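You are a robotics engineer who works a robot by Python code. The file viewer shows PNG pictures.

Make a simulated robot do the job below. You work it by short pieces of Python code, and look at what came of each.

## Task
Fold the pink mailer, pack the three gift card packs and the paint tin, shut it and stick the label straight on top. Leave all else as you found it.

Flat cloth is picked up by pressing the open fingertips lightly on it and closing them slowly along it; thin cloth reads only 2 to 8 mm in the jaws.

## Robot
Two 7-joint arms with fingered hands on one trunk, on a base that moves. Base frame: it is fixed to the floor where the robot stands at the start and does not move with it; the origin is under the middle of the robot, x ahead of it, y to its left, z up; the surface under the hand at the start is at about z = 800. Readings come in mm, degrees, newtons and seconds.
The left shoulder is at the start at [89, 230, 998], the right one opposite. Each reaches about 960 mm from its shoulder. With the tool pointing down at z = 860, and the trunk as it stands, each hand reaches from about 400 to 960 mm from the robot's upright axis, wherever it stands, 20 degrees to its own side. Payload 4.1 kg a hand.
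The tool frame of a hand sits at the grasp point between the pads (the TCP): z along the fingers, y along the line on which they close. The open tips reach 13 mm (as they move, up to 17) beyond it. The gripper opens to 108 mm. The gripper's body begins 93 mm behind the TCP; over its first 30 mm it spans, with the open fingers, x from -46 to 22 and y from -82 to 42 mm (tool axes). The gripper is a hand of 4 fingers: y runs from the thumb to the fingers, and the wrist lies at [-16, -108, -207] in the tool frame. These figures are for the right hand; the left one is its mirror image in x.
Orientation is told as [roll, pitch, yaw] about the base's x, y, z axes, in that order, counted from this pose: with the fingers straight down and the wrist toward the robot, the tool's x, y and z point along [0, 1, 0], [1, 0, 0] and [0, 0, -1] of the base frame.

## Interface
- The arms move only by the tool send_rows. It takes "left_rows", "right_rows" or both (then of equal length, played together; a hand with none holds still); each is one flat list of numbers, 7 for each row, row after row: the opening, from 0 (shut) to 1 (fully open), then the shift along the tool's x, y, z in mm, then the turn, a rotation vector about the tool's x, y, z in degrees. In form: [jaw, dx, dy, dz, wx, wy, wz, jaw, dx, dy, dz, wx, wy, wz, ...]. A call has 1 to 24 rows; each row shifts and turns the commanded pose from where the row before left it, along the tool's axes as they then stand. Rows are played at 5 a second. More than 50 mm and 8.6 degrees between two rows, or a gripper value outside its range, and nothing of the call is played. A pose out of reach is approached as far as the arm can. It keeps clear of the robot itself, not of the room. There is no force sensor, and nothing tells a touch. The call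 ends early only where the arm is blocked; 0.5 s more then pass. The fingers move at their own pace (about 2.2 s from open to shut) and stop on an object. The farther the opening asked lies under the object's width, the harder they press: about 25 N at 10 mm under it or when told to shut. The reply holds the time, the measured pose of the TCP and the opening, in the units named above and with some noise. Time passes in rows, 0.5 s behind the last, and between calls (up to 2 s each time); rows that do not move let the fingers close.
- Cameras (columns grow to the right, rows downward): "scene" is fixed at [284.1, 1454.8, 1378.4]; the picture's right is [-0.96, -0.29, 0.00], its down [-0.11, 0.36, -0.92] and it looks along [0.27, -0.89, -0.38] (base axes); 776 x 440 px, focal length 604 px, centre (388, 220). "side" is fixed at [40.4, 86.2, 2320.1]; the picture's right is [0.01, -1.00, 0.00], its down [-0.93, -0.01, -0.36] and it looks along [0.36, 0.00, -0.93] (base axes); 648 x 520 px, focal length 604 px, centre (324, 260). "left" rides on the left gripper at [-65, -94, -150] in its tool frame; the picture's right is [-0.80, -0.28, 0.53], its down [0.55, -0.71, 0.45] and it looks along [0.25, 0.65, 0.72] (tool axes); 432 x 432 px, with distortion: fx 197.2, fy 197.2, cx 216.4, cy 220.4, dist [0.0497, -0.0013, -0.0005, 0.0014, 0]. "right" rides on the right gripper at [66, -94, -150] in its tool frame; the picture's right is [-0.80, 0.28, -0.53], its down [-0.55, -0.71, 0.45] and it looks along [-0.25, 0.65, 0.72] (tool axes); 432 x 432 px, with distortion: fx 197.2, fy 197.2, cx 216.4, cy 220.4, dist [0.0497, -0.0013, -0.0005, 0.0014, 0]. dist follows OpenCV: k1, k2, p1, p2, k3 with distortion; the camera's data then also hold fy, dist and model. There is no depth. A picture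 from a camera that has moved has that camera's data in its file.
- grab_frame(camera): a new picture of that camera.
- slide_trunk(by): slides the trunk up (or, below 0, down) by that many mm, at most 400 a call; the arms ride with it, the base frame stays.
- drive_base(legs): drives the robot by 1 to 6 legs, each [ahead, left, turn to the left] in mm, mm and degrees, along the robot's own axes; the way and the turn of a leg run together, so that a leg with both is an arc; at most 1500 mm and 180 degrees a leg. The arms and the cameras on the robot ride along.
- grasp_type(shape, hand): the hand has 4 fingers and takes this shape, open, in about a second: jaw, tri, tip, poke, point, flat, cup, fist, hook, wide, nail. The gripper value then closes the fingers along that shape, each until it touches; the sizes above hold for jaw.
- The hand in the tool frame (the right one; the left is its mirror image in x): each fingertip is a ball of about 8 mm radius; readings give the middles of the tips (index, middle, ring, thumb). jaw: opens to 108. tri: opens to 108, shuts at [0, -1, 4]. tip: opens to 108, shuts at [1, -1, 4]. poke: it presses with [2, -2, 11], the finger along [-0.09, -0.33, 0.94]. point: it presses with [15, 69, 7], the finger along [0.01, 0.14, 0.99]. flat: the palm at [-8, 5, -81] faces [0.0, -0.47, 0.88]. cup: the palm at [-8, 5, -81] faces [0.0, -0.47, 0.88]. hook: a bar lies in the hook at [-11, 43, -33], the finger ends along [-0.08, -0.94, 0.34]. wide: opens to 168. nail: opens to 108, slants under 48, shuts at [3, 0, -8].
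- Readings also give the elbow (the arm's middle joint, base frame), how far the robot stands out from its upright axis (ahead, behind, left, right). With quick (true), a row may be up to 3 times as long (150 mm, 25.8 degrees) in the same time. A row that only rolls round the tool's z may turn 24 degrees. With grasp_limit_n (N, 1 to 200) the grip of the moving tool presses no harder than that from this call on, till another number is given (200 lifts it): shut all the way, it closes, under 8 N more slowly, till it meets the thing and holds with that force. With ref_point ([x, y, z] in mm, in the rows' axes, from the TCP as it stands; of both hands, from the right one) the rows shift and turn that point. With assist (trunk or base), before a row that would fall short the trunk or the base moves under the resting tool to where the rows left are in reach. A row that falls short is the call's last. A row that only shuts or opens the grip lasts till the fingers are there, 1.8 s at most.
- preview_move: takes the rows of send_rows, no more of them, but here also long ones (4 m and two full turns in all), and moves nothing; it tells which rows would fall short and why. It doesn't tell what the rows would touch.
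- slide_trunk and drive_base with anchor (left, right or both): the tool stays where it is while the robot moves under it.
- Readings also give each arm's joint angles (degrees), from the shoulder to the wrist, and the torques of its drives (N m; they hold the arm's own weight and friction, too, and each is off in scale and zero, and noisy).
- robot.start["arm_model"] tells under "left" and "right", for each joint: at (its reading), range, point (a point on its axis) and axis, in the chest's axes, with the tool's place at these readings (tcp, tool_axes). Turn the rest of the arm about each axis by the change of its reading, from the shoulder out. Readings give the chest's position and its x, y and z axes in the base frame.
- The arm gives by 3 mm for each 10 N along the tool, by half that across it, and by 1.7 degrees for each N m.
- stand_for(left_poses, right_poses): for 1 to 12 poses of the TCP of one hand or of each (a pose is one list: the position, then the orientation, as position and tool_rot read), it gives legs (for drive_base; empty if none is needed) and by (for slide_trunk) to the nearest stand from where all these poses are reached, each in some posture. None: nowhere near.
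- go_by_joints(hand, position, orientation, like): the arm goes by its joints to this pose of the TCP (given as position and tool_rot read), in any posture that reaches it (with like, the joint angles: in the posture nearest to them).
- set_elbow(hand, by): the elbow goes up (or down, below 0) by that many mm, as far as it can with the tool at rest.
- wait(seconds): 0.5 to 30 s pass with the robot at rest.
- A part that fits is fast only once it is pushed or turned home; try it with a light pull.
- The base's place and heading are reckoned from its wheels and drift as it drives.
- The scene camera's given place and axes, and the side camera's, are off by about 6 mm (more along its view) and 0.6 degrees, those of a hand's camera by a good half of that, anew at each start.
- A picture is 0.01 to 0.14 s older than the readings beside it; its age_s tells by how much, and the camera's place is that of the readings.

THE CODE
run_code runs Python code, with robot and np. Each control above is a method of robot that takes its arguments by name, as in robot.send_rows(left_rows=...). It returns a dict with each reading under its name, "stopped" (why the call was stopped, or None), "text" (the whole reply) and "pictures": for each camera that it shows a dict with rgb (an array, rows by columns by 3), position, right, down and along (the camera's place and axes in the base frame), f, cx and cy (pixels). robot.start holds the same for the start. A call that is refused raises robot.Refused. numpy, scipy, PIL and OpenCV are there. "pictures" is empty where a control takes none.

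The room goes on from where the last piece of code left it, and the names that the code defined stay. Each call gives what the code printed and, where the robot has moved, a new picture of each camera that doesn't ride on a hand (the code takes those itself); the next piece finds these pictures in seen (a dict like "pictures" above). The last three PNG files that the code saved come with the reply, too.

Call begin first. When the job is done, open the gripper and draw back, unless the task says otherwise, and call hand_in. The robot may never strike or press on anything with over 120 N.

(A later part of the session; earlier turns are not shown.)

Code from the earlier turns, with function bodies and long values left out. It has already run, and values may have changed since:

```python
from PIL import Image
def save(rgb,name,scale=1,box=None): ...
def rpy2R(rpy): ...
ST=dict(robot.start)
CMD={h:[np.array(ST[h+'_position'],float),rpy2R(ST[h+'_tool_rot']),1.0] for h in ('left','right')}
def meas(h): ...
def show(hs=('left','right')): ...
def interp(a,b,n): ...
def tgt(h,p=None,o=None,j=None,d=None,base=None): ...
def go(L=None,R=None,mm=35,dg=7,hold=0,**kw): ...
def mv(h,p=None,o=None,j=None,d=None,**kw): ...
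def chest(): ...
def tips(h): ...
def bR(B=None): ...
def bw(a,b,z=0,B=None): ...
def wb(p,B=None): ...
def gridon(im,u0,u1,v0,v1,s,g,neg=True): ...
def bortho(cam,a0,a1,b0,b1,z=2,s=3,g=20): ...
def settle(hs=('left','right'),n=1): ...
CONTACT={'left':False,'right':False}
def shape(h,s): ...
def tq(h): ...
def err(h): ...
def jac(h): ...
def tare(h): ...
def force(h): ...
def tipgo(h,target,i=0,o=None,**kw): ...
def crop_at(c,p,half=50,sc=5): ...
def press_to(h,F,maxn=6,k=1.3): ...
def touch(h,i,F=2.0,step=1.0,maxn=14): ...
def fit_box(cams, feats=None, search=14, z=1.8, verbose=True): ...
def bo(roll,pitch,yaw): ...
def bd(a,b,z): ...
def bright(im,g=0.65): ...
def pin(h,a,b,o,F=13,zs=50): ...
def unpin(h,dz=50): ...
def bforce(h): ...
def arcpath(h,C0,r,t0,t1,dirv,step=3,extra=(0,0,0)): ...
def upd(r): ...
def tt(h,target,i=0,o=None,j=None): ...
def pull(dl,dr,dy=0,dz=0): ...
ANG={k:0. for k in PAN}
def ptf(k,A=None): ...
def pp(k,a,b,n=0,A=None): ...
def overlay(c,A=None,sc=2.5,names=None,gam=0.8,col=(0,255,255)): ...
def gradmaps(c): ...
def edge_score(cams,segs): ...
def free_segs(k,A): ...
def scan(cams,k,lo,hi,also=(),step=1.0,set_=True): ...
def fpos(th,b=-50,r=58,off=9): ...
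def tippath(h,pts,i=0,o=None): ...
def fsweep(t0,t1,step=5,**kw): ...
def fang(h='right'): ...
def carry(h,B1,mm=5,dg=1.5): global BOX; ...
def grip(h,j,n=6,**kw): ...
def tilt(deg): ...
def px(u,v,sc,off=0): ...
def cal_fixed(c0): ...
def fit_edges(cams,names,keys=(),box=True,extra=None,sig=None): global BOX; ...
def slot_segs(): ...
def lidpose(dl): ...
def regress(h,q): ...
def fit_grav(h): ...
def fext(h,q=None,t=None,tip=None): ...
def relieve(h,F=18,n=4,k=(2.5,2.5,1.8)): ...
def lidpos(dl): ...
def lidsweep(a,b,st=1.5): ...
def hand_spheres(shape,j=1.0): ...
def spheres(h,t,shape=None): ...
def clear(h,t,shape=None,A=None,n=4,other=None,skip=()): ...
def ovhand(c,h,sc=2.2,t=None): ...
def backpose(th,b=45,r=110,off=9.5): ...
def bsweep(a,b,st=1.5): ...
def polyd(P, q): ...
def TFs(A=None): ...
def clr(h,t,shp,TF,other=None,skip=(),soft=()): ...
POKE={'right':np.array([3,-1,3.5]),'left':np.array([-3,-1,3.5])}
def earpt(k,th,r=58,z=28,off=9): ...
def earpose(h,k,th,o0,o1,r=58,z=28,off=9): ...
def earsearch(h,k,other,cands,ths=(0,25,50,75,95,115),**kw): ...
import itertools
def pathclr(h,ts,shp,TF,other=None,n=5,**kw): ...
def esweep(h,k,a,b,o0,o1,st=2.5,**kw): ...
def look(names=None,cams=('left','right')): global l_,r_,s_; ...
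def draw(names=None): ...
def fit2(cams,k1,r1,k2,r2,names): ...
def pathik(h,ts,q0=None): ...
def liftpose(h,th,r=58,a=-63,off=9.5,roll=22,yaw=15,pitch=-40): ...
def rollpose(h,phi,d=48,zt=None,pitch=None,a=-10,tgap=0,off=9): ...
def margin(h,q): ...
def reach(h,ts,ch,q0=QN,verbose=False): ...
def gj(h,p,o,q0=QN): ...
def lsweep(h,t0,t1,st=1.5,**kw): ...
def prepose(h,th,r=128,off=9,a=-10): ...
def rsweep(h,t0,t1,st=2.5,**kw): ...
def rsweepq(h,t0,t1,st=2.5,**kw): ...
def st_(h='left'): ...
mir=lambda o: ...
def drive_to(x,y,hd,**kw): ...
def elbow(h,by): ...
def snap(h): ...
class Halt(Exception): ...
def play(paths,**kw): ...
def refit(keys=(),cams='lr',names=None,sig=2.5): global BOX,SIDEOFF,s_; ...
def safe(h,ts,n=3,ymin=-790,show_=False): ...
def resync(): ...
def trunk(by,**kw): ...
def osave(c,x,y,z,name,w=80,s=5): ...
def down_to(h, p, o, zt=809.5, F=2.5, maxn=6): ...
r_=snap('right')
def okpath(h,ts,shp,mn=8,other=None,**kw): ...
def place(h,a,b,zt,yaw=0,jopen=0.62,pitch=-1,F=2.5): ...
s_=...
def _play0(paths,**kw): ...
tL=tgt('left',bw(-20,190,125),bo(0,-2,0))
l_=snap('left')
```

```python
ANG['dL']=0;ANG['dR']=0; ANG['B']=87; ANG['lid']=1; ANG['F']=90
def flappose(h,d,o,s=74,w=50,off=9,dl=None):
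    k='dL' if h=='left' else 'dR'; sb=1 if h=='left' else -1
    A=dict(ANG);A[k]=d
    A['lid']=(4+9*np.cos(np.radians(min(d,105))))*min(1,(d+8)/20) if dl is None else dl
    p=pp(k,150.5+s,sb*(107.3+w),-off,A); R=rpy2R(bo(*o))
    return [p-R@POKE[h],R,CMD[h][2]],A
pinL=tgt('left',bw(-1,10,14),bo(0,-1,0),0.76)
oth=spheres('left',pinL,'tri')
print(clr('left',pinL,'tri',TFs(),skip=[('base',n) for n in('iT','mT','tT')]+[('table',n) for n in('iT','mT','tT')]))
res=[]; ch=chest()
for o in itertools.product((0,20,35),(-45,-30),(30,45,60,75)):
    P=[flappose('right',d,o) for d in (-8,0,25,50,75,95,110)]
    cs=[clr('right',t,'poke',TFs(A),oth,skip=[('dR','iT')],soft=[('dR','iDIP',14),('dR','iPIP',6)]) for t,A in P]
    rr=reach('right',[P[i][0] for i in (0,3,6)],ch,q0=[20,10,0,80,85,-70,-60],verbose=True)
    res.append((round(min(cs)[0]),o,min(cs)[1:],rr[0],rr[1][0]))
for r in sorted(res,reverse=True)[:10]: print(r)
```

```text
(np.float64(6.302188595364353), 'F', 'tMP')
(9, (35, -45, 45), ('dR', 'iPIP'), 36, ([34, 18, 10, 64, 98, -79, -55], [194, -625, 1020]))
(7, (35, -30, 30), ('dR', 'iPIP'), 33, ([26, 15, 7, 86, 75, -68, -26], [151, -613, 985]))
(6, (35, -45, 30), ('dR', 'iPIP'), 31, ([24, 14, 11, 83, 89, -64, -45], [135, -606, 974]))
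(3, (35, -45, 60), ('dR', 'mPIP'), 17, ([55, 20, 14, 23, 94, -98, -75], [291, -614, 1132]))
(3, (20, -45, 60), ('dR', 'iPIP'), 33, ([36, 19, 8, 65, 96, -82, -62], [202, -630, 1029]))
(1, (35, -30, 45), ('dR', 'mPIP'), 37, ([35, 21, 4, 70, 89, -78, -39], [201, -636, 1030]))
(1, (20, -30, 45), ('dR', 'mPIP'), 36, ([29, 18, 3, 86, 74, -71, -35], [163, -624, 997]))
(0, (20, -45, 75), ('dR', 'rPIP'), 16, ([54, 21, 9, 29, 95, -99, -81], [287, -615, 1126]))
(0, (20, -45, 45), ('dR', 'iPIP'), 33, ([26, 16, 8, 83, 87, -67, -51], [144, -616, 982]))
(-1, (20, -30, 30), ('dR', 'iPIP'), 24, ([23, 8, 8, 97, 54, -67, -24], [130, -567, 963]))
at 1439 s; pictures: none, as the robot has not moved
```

```python
def pin_in(h,b):
    t=tgt(h,bw(-1,b,14),bo(0,-1,0),0.76)
    play({h:interp(CMD[h],tgt(h,bw(-10,b,118),bo(0,-1,0),0.76),4)}); grip(h,0.76,grasp_limit_n=200)
    mv(h,bw(-1,b,60),mm=15); mv(h,d=[0,0,0]); mv(h,bw(-1,b,20),mm=10); mv(h,bw(-1,b,16)); CONTACT[h]=True
    f0=fext(h,tip=0)
    for k in range(9):
        mv(h,d=[0,0,-1.8]); f=fext(h,tip=0)-f0
        if f[2]>14: break
    print('pin',f.round(1),[np.round(wb(p),1) for p in tips(h)])
def unpin_in(h):
    b=wb(CMD[h][0])[1]; mv(h,d=[0,0,12],mm=4); CONTACT[h]=False; mv(h,bw(-1,b,60),mm=12); mv(h,bw(-12,b,118),mm=15)
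pin_in('left',10)
oD=(35,-45,45)
shape('right','poke')
f0,_=flappose('right',0,oD,w=125,off=24,dl=1); f1,_=flappose('right',0,oD,w=50,off=18,dl=1)
t0=tgt('right',bw(30,-260,150),bo(15,-25,25))
if okpath('right',[t0,f0,f1],'poke',mn=2,other=oth):
    go(R=t0,mm=20,dg=5); go(R=f0,mm=20,dg=5); show(); go(R=f1,mm=12); go(R=f1); look()
```

```text
pin [-2.5  2.  17.5] [array([49.6,  0.5, 12.6]), array([48. , 19.5, 12.1]), array([-6.8, 37. , 75. ]), array([-48.3,  15.7,  11.9])]
[(93, 'dR', 'iT'), (57, 'dR', 'iT'), (9, 'dR', 'iDIP')]
right margin (21, [8, 33, -20, 123, 18, -67, 30]) elbow y -771 q6 [-66, -53, -42, -48, -63, -82, -79, -76, -73]
right elbow [22.7, -695.9, 965.1] [7.4, 28.6, -8.3, 119.0, 37.5, -59.9, 8.5]
left [491.6, -297.4, 815.6] [-0.1, -0.7, -3.7] w 81.4 err [ 1.5 -0.6  6.8] elb [175.9, -6.9, 969.1] q [27.7, 12.3, -53.7, 93.1, -3.7, -79.0, 62.5]
right [588.5, -549.7, 949.4] [34.8, -45.4, 41.7] w 0.0 err [ 2.3 -0.8  0.8] elb [209.2, -689.2, 1064.4] q [38.0, 29.0, 3.4, 51.4, 111.7, -81.5, -62.9]
t 1460.7 stopped None base [-108.8, -270.6, -3.1] chest [-105.8, -272.6, 1298.6] out [771.0, 289.0, 351.0, 517.0]
at 1463 s; pictures: scene, side, a.png, b.png
```

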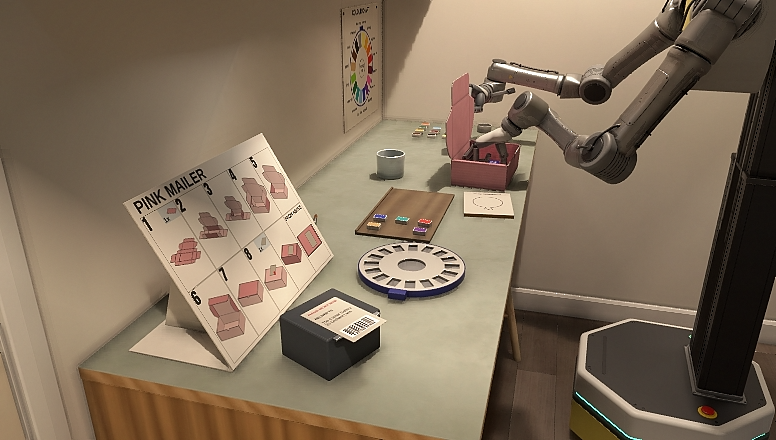

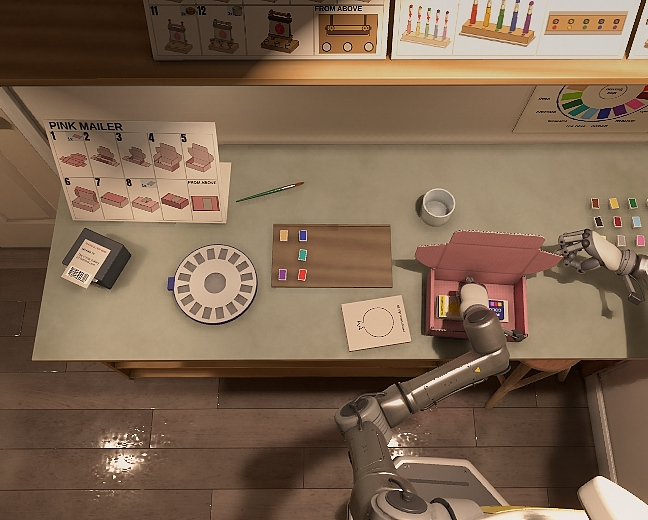

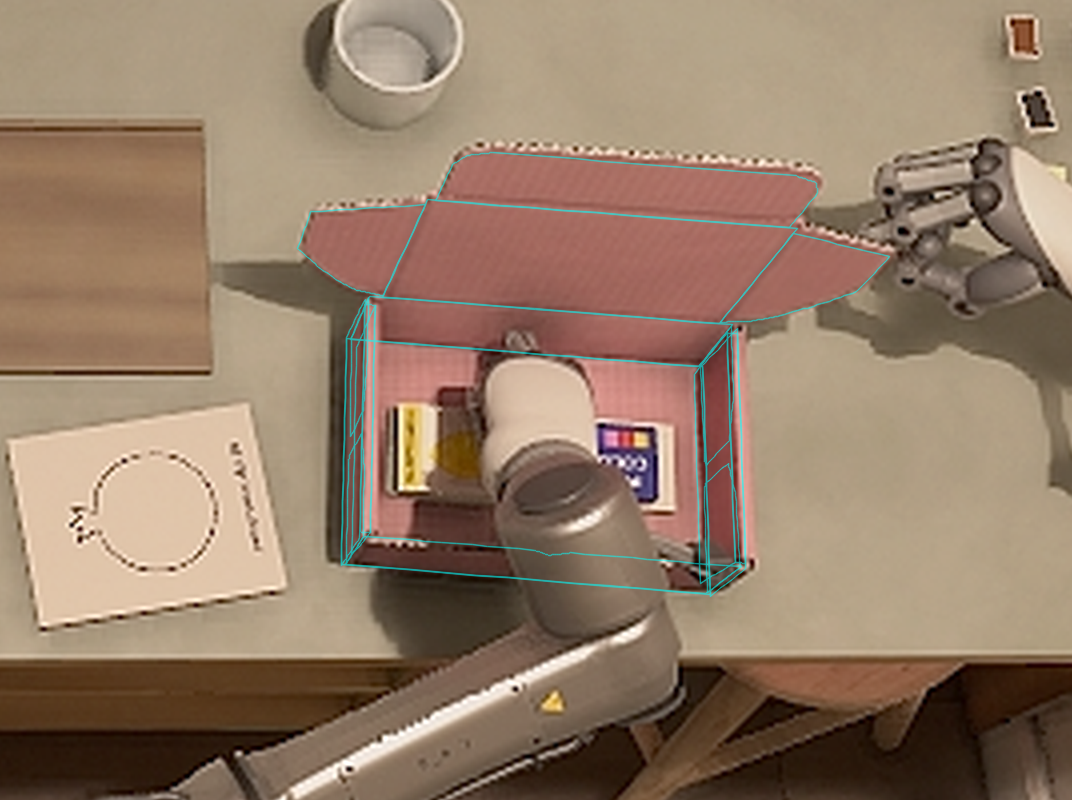

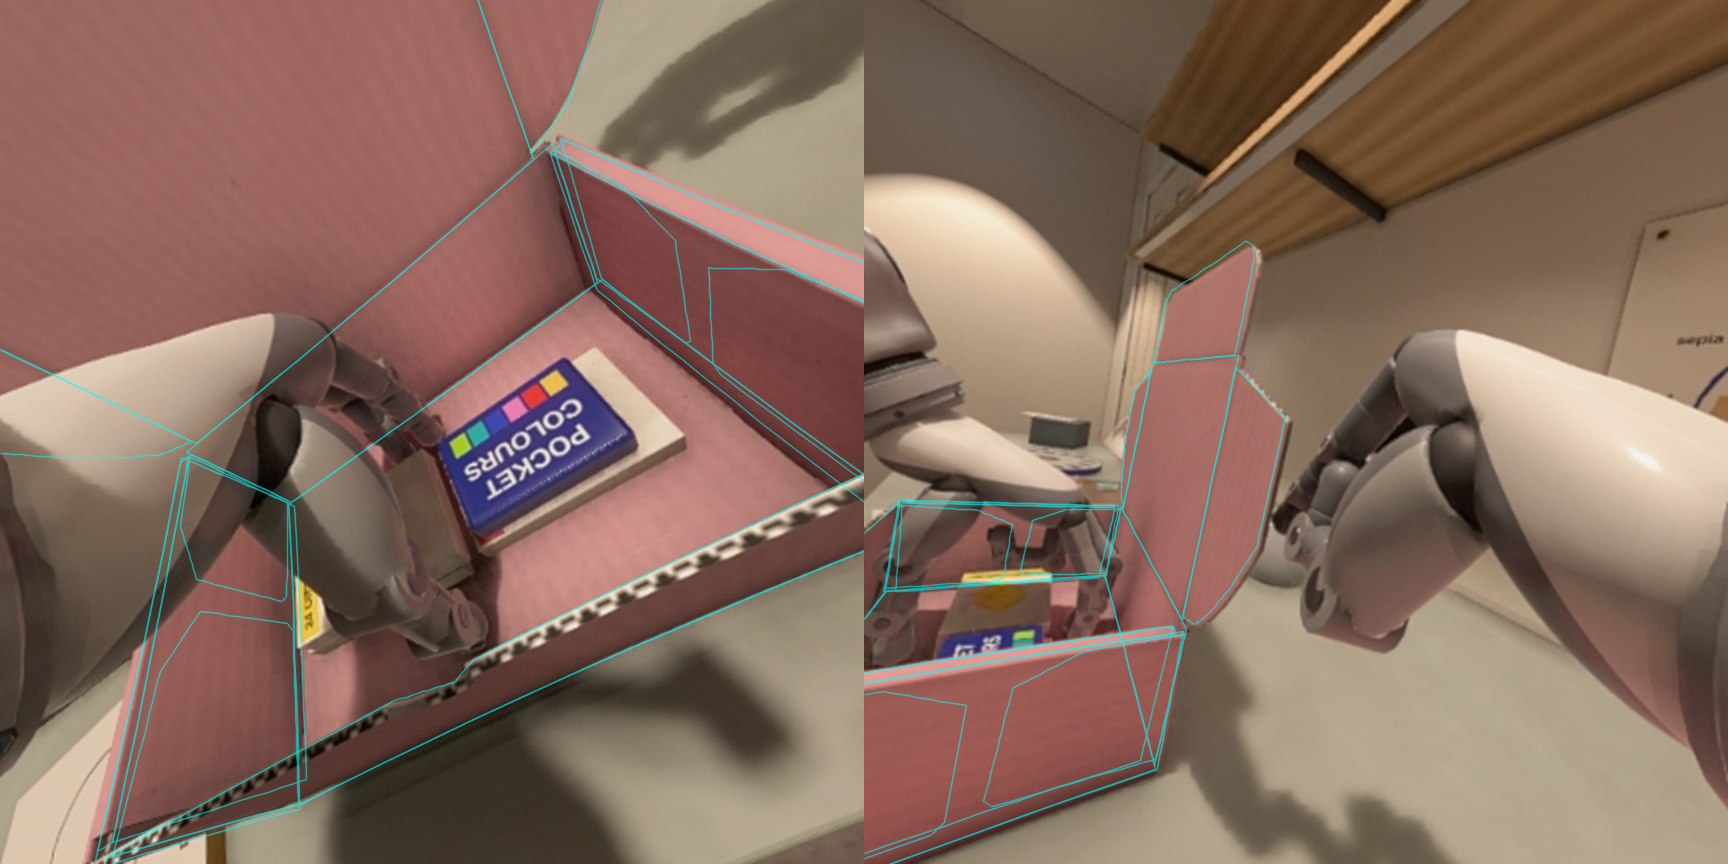

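```python
def dsweep(h,t0,t1,o,st=2,**kw):
    n=int(np.ceil(abs(t1-t0)/st)); return play({h:[flappose(h,t,o,**kw)[0] for t in np.linspace(t0,t1,n+1)[1:]]})
go(R=flappose('right',-4,oD)[0],mm=4)
dsweep('right',-4,12,oD,st=1.2); dsweep('right',12,50,oD)
look()
def fitlid(k,rl,rd):
    ANG[k]=float(np.mean(rd)); scan([s_,l_,r_],'lid',rl[0],rl[1],also=('tuck',)); scan([s_,l_,r_],k,rd[0],rd[1]); draw()
fitlid('dR',(0,30),(25,65)); st_('right')
```

```text
lid [(15.0, 3.92), (26.0, 2.19), (21.0, 1.73)]
dR [(40.0, 5.13), (25.0, 1.59)]
F [ 3.4 -4.6 -1.9] w 0.0 [array([  42.6, -148.4,  143.8]), array([  49.1, -197.2,  167.8]), array([  62.4, -212.5,  163. ]), array([  36.2, -187.6,  170.7])]
at 1472 s; pictures: scene, side, a.png, b.png
```

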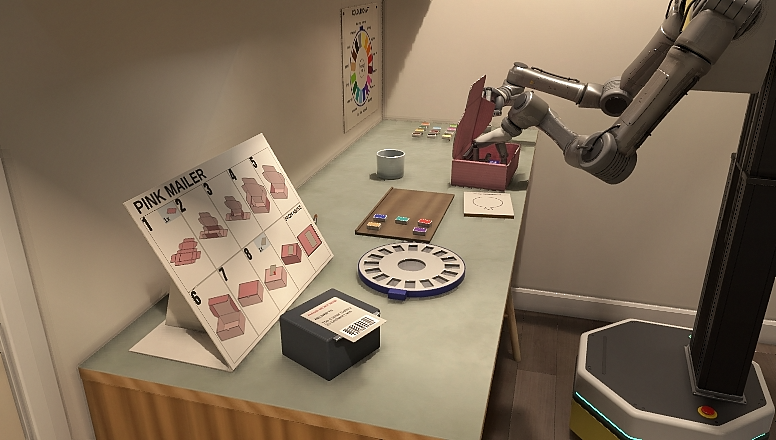

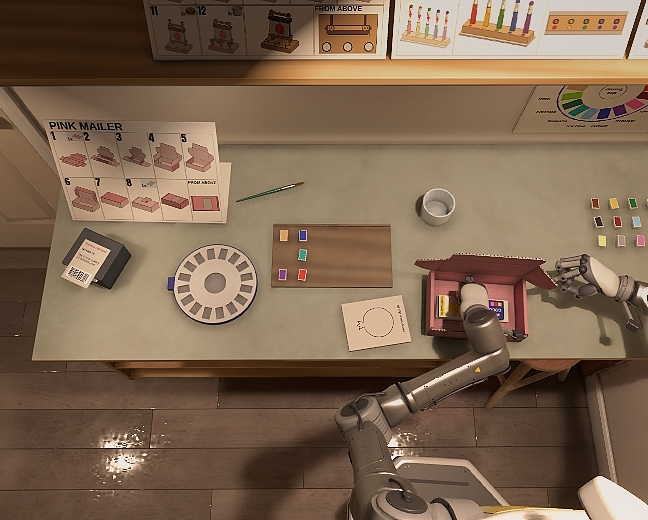

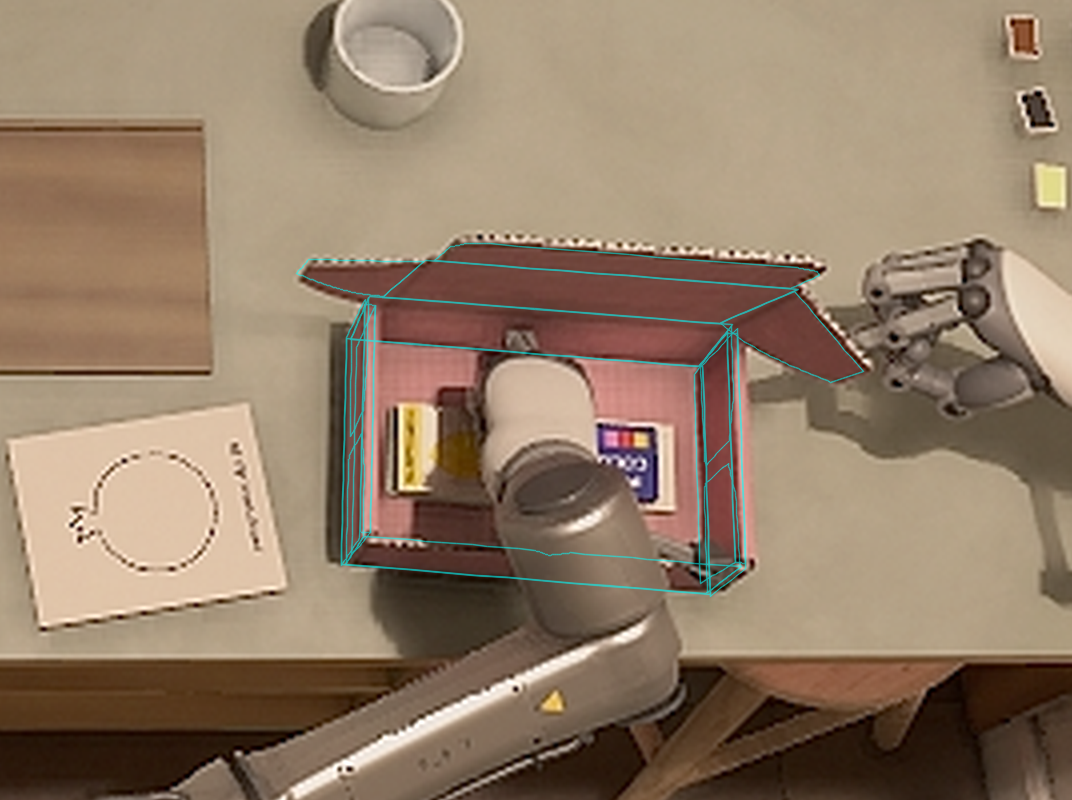

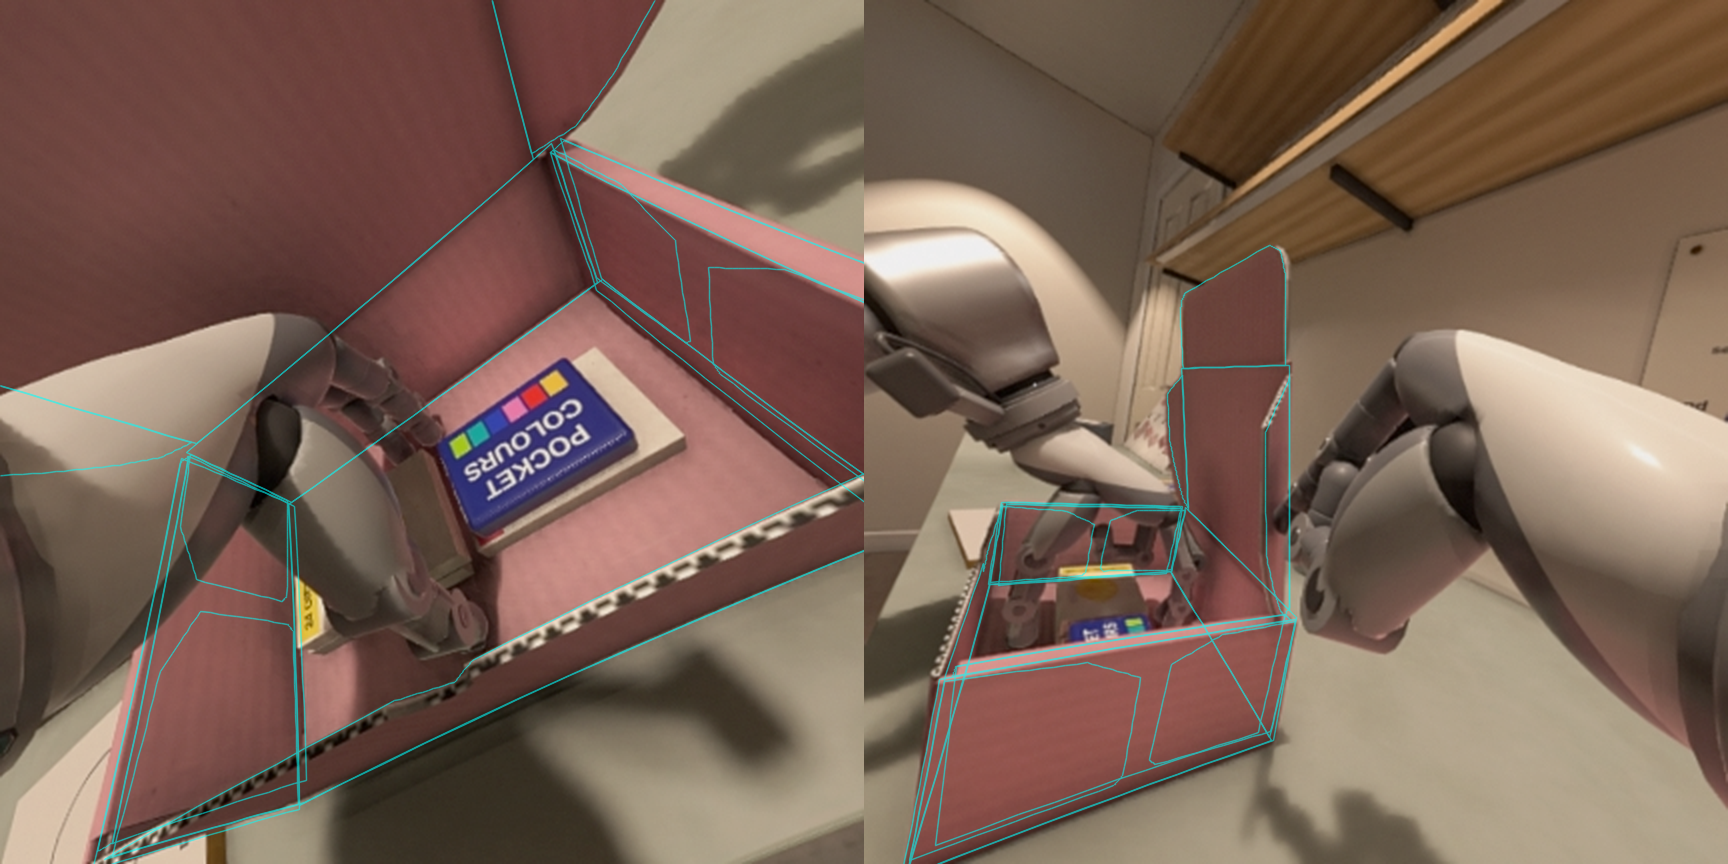

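```python
dsweep('right',50,110,oD)
look(); fitlid('dR',(-6,20),(92,120)); st_('right')
```

```text
lid [(6.0, 4.49), (11.0, 2.85), (-3.0, 1.38)]
dR [(119.0, 4.22), (106.0, 2.75), (94.0, 1.84)]
F [ 0.8 -4.4 -0.4] w 0.0 [array([ 35.8, -96.7, 153.5]), array([  42.4, -147.1,  175.7]), array([  55.7, -162.3,  171. ]), array([  29.5, -137.5,  178.7])]
at 1479 s; pictures: scene, side, a.png, b.png
```

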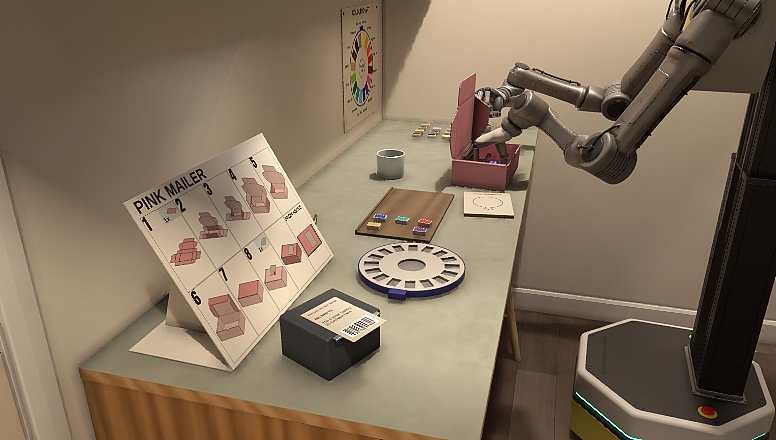

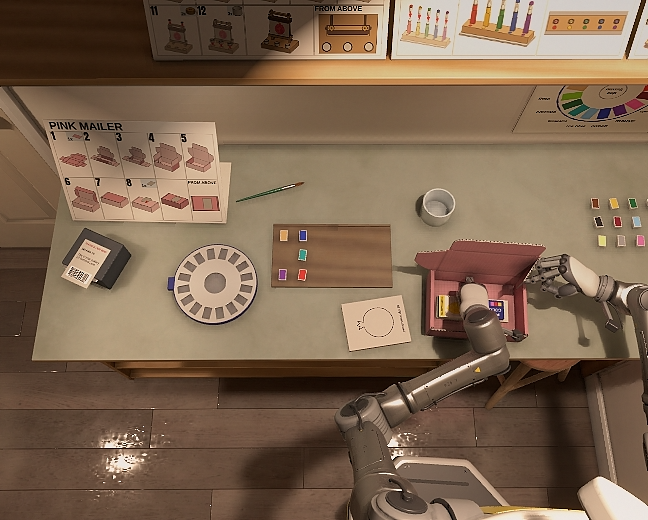

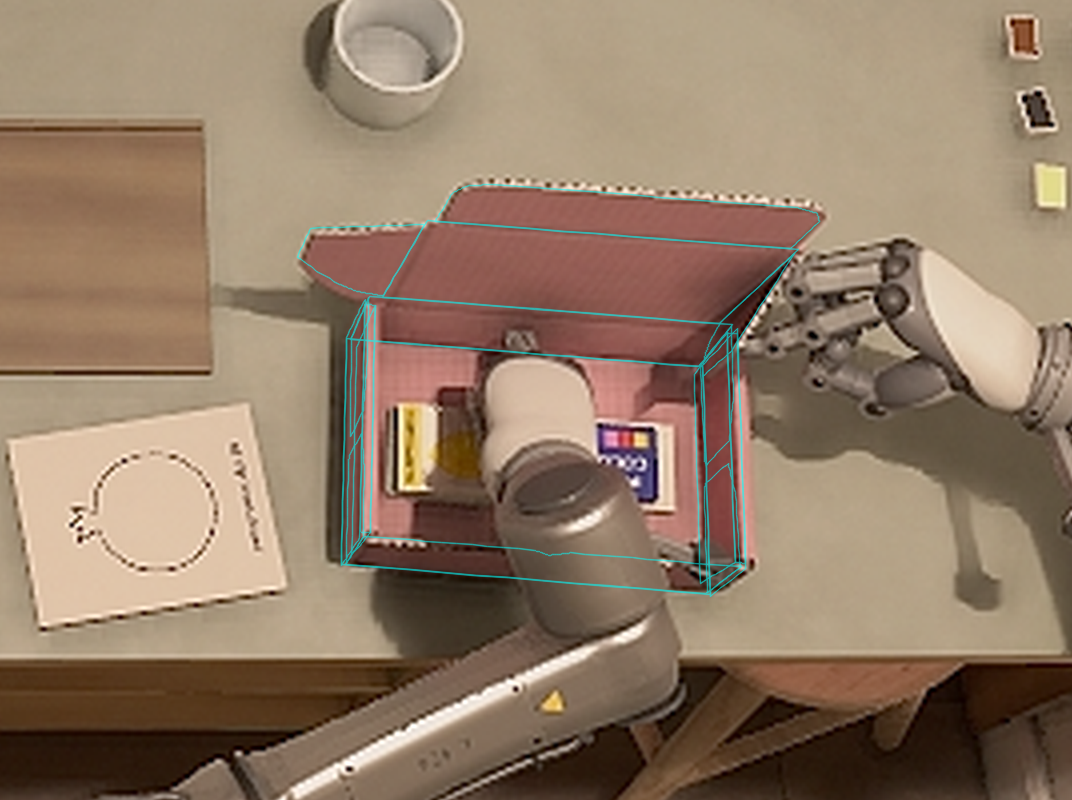

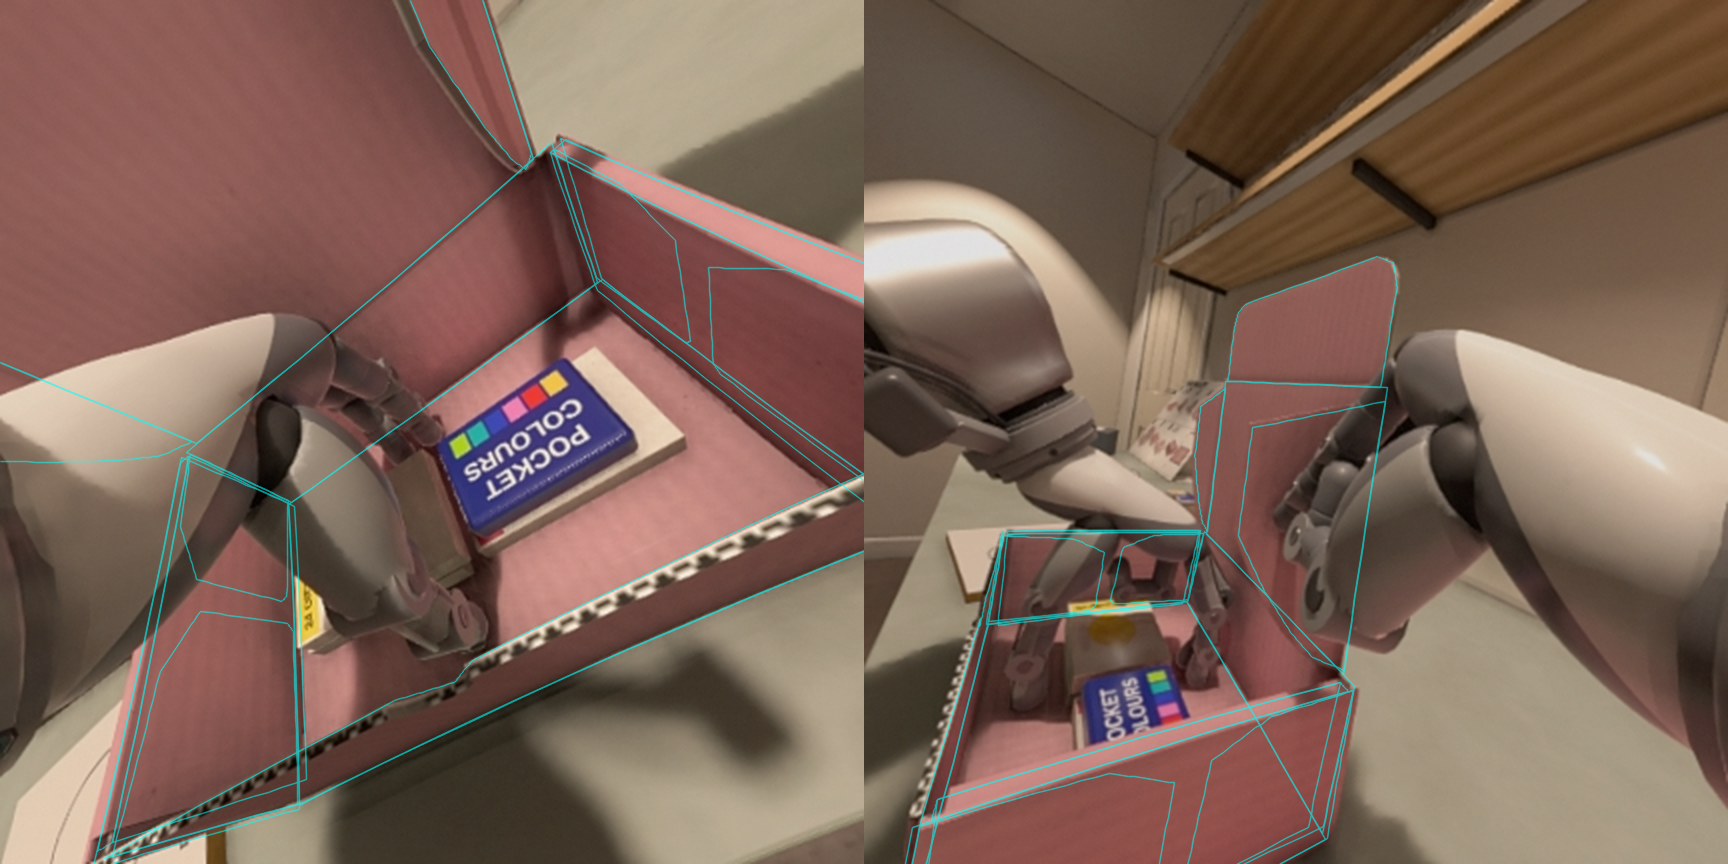

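```python
dsweep('right',110,100,oD,st=4,dl=4)
upd(robot.wait(seconds=8))
dsweep('right',100,68,oD,st=4,dl=5)
go(R=flappose('right',68,oD,off=35,dl=5)[0])
look(); fitlid('dR',(-6,15),(68,100))
```

```text
lid [(5.0, 5.08), (-5.0, 1.71)]
dR [(80.0, 4.7), (87.0, 3.37)]
at 1490 s; pictures: scene, side, a.png, b.png
```

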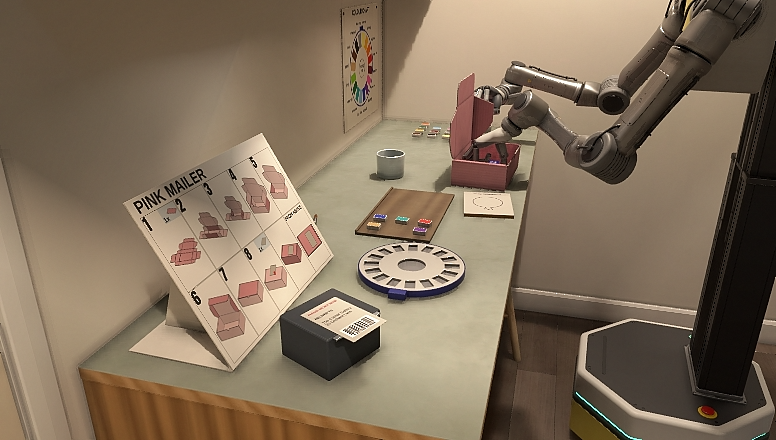

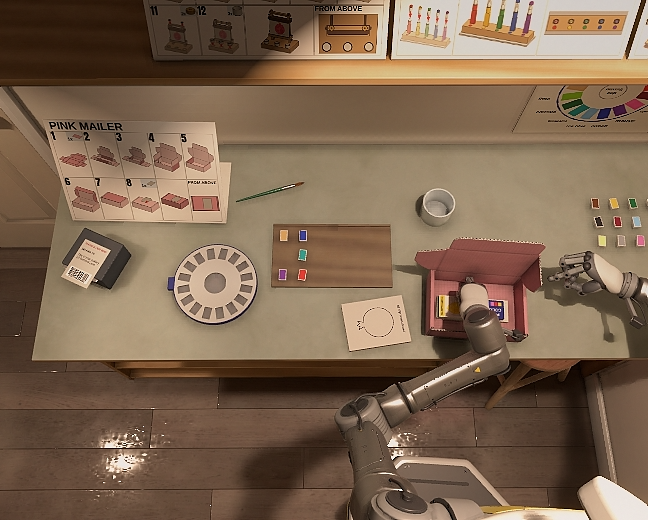

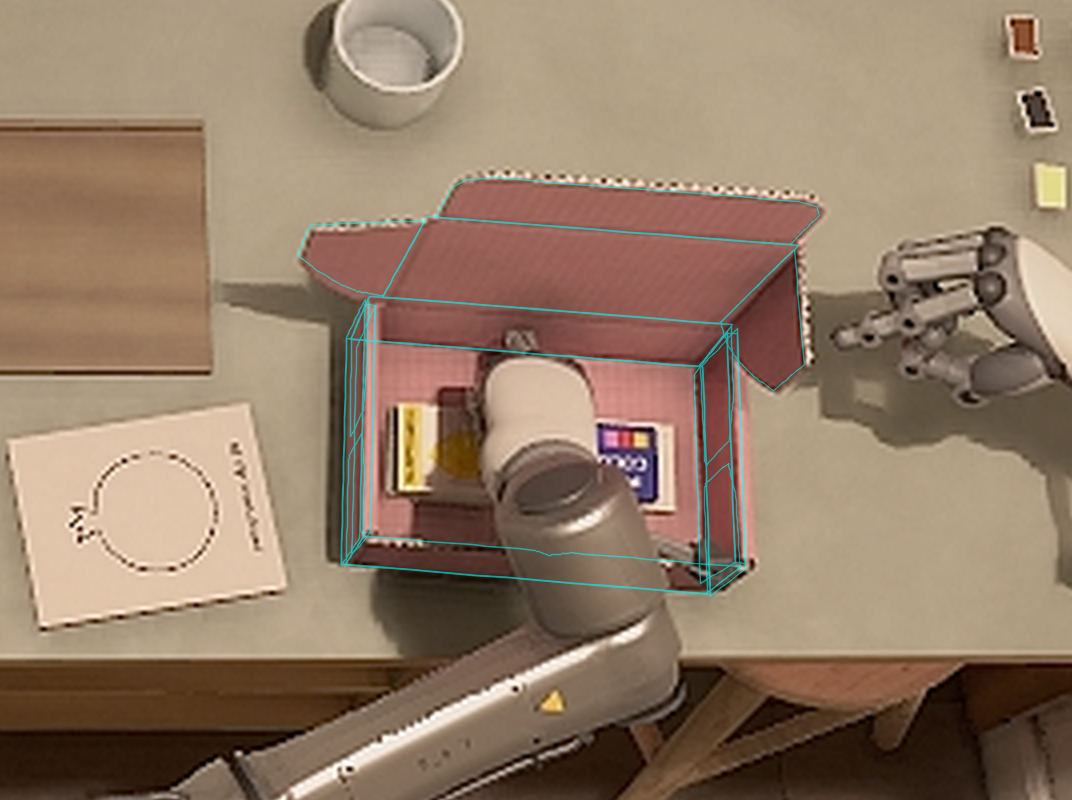

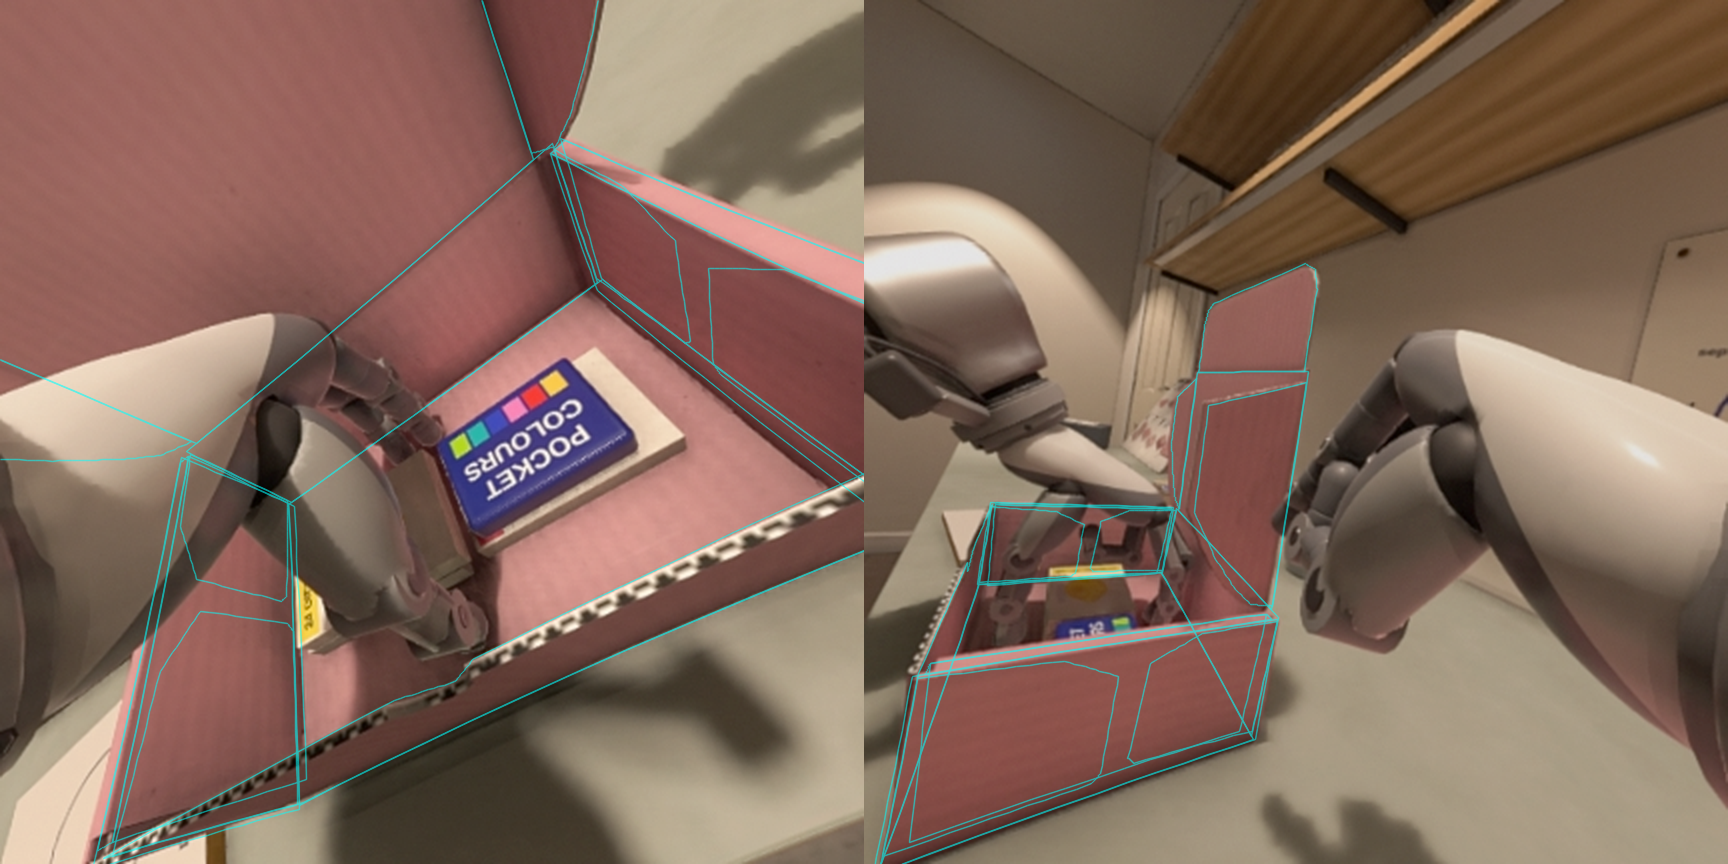

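```python
ANG['dR']=79; ANG['lid']=5
unpin_in('left')
tL=tgt('left',bw(-25,240,135),bo(0,-10,-10))
if not okpath('left',[tL],'tri'): raise Halt
go(L=tL,mm=25); shape('left','poke')
t0=tgt('right',bw(-10,-225,150),bo(15,-25,25)); t1=tgt('right',bw(-50,-200,130),bo(0,-8,5)); t2=tgt('right',bw(-52,-30,122),bo(0,-3,0)); t3=tgt('right',bw(-10,-10,118),bo(0,-1,0))
if not okpath('right',[t0,t1],'poke'): raise Halt
go(R=t0,mm=20,dg=5); go(R=t1,mm=20,dg=5); shape('right','tri'); grip('right',0.76,grasp_limit_n=200)
t2[2]=t3[2]=0.76
if not okpath('right',[t2,t3],'tri',mn=5): raise Halt
go(R=t2,mm=20); go(R=t3,mm=15); show()
pin_in('right',-10)
```

```text
[(24, 'lid', 'mPIP')]
left margin (19, [14, 44, -34, 125, 14, -70, 44]) elbow y 0 q6 [-89, -81, -69]
[(43, 'dR', 'iT'), (74, 'dR', 'mcp1')]
right margin (17, [5, 13, -11, 127, 13, -78, 11]) elbow y -693 q6 [-58, -56, -61, -69, -77, -86]
[(1, 'dR', 'mPIP'), (19, 'lid', 'iPIP')]
right margin (20, [22, -3, -35, 103, -14, -93, 39]) elbow y -573 q6 [-88, -92, -94, -94, -93, -92]
Traceback (most recent call last):
  File "code162", line 11, in <module>
    if not okpath('right',[t2,t3],'tri',mn=5): raise Halt
                                               ^^^^^^^^^^
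Halt
at 1512 s; pictures: scene, side
```

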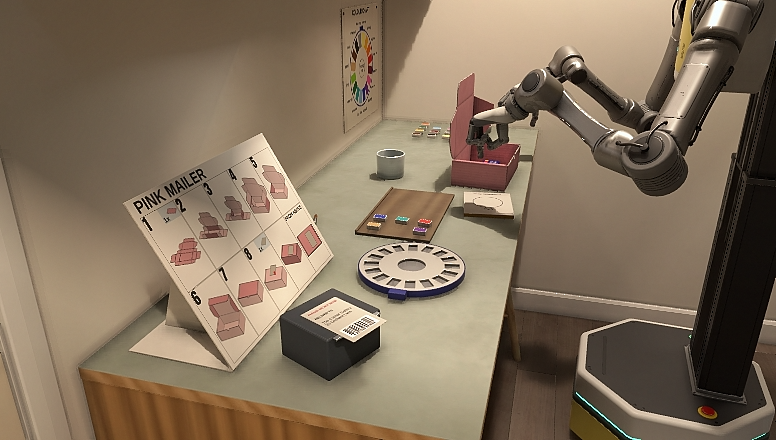

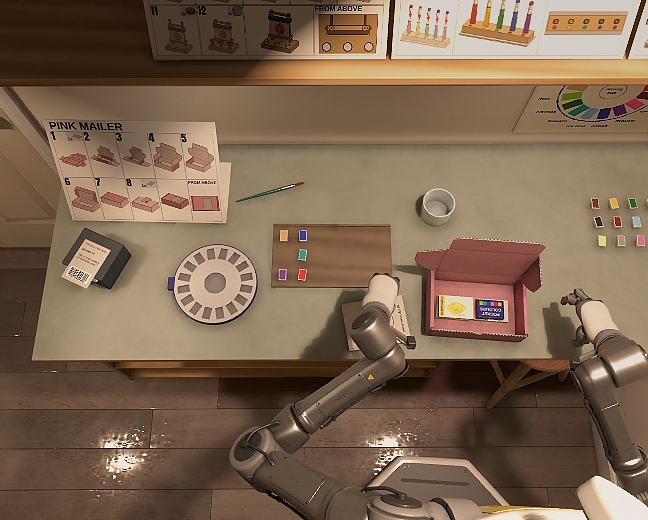

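```python
t1=tgt('right',bw(-70,-190,122),bo(0,-5,0)); t2=tgt('right',bw(-70,-30,120),bo(0,-3,0)); t3=tgt('right',bw(-10,-10,118),bo(0,-1,0))
if not okpath('right',[t1,t2,t3],'tri',mn=8): raise Halt
go(R=t1,mm=15); go(R=t2,mm=20); go(R=t3,mm=15); show()
pin_in('right',-10)
oth=spheres('right',[*meas('right'),0.76],'tri')
oDL=mir(oD)
f0,_=flappose('left',0,oDL,w=125,off=24,dl=5); f1,_=flappose('left',0,oDL,w=50,off=18,dl=5)
t0=tgt('left',bw(30,260,150),bo(-15,-25,-25))
if not okpath('left',[t0,f0,f1],'poke',mn=2,other=oth): raise Halt
print(pathik('left',[t0,f0,f1]+[flappose('left',d,oDL)[0] for d in (30,60,90,105)]))
go(L=t0,mm=20,dg=5); go(L=f0,mm=20,dg=5); show(); go(L=f1,mm=12); go(L=f1); look()
```

```text
[(56, 'dR', 'iPIP'), (19, 'dR', 'mPIP'), (19, 'lid', 'iPIP')]
right margin (17, [7, 16, -23, 127, -1, -87, 27]) elbow y -608 q6 [-86, -88, -90, -92, -94, -95, -94, -93, -92]
left [481.0, -66.9, 934.6] [0.1, -10.0, -14.1] w 0.1 err [ 0.4 -1.2 -0.4] elb [104.2, 203.2, 1028.2] q [14.5, 43.6, -34.4, 125.2, 13.6, -69.4, 44.3]
right [480.9, -315.3, 918.8] [0.1, -1.1, -3.3] w 84.3 err [1.  0.9 0.8] elb [167.3, -562.5, 983.3] q [30.9, 12.1, -48.5, 106.9, -0.9, -95.1, 58.2]
t 1517.4 stopped None base [-108.8, -270.6, -3.1] chest [-106.1, -269.6, 1298.4] out [670.0, 289.0, 568.0, 347.0]
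pin [-1.8 -3.4 14.8] [array([48.9,  1.1,  9.1]), array([ 46.7, -17.5,   9.9]), array([ -7.4, -35.4,  73. ]), array([-48.3, -14.2,  10.4])]
[(90, 'dL', 'mPIP'), (57, 'dL', 'iT'), (9, 'dL', 'iT')]
left margin (22, [13, 47, -31, 122, 22, -55, 39]) elbow y 0 q6 [-55, -41, -25, -37, -57, -78, -75, -72, -69]
[([18, 58, -36, 112, 49, -24, 24], 0.0, [115, 269, 1104]), ([38, 27, 5, 51, 109, -83, -62], 0.0, [252, 99, 1060]), ([34, 22, 2, 64, 105, -75, -56], 0.0, [232, 72, 1028]), ([26, 22, 1, 77, 105, -72, -51], 0.0, [186, 86, 998]), ([23, 22, 0, 82, 104, -70, -49], 0.0, [168, 84, 986]), ([22, 20, -1, 86, 102, -68, -47], 0.0, [162, 76, 979]), ([23, 19, -2, 86, 101, -67, -46], 0.0, [165, 69, 979])]
left [609.1, -77.6, 949.1] [-35.0, -44.9, -48.6] w 0.1 err [-1.6  0.8 -1.2] elb [252.5, 139.0, 1086.8] q [39.7, 36.5, -15.6, 50.7, 130.0, -74.1, -67.3]
right [490.6, -314.4, 813.1] [-0.1, -0.8, -3.3] w 79.1 err [1.8 2.4 7.9] elb [143.4, -563.0, 966.1] q [26.7, 11.5, -52.1, 93.2, -4.8, -79.6, 61.2]
t 1531.0 stopped None base [-108.8, -270.6, -3.1] chest [-106.7, -270.8, 1297.1] out [768.0, 289.0, 520.0, 348.0]
at 1533 s; pictures: scene, side, a.png, b.png
```

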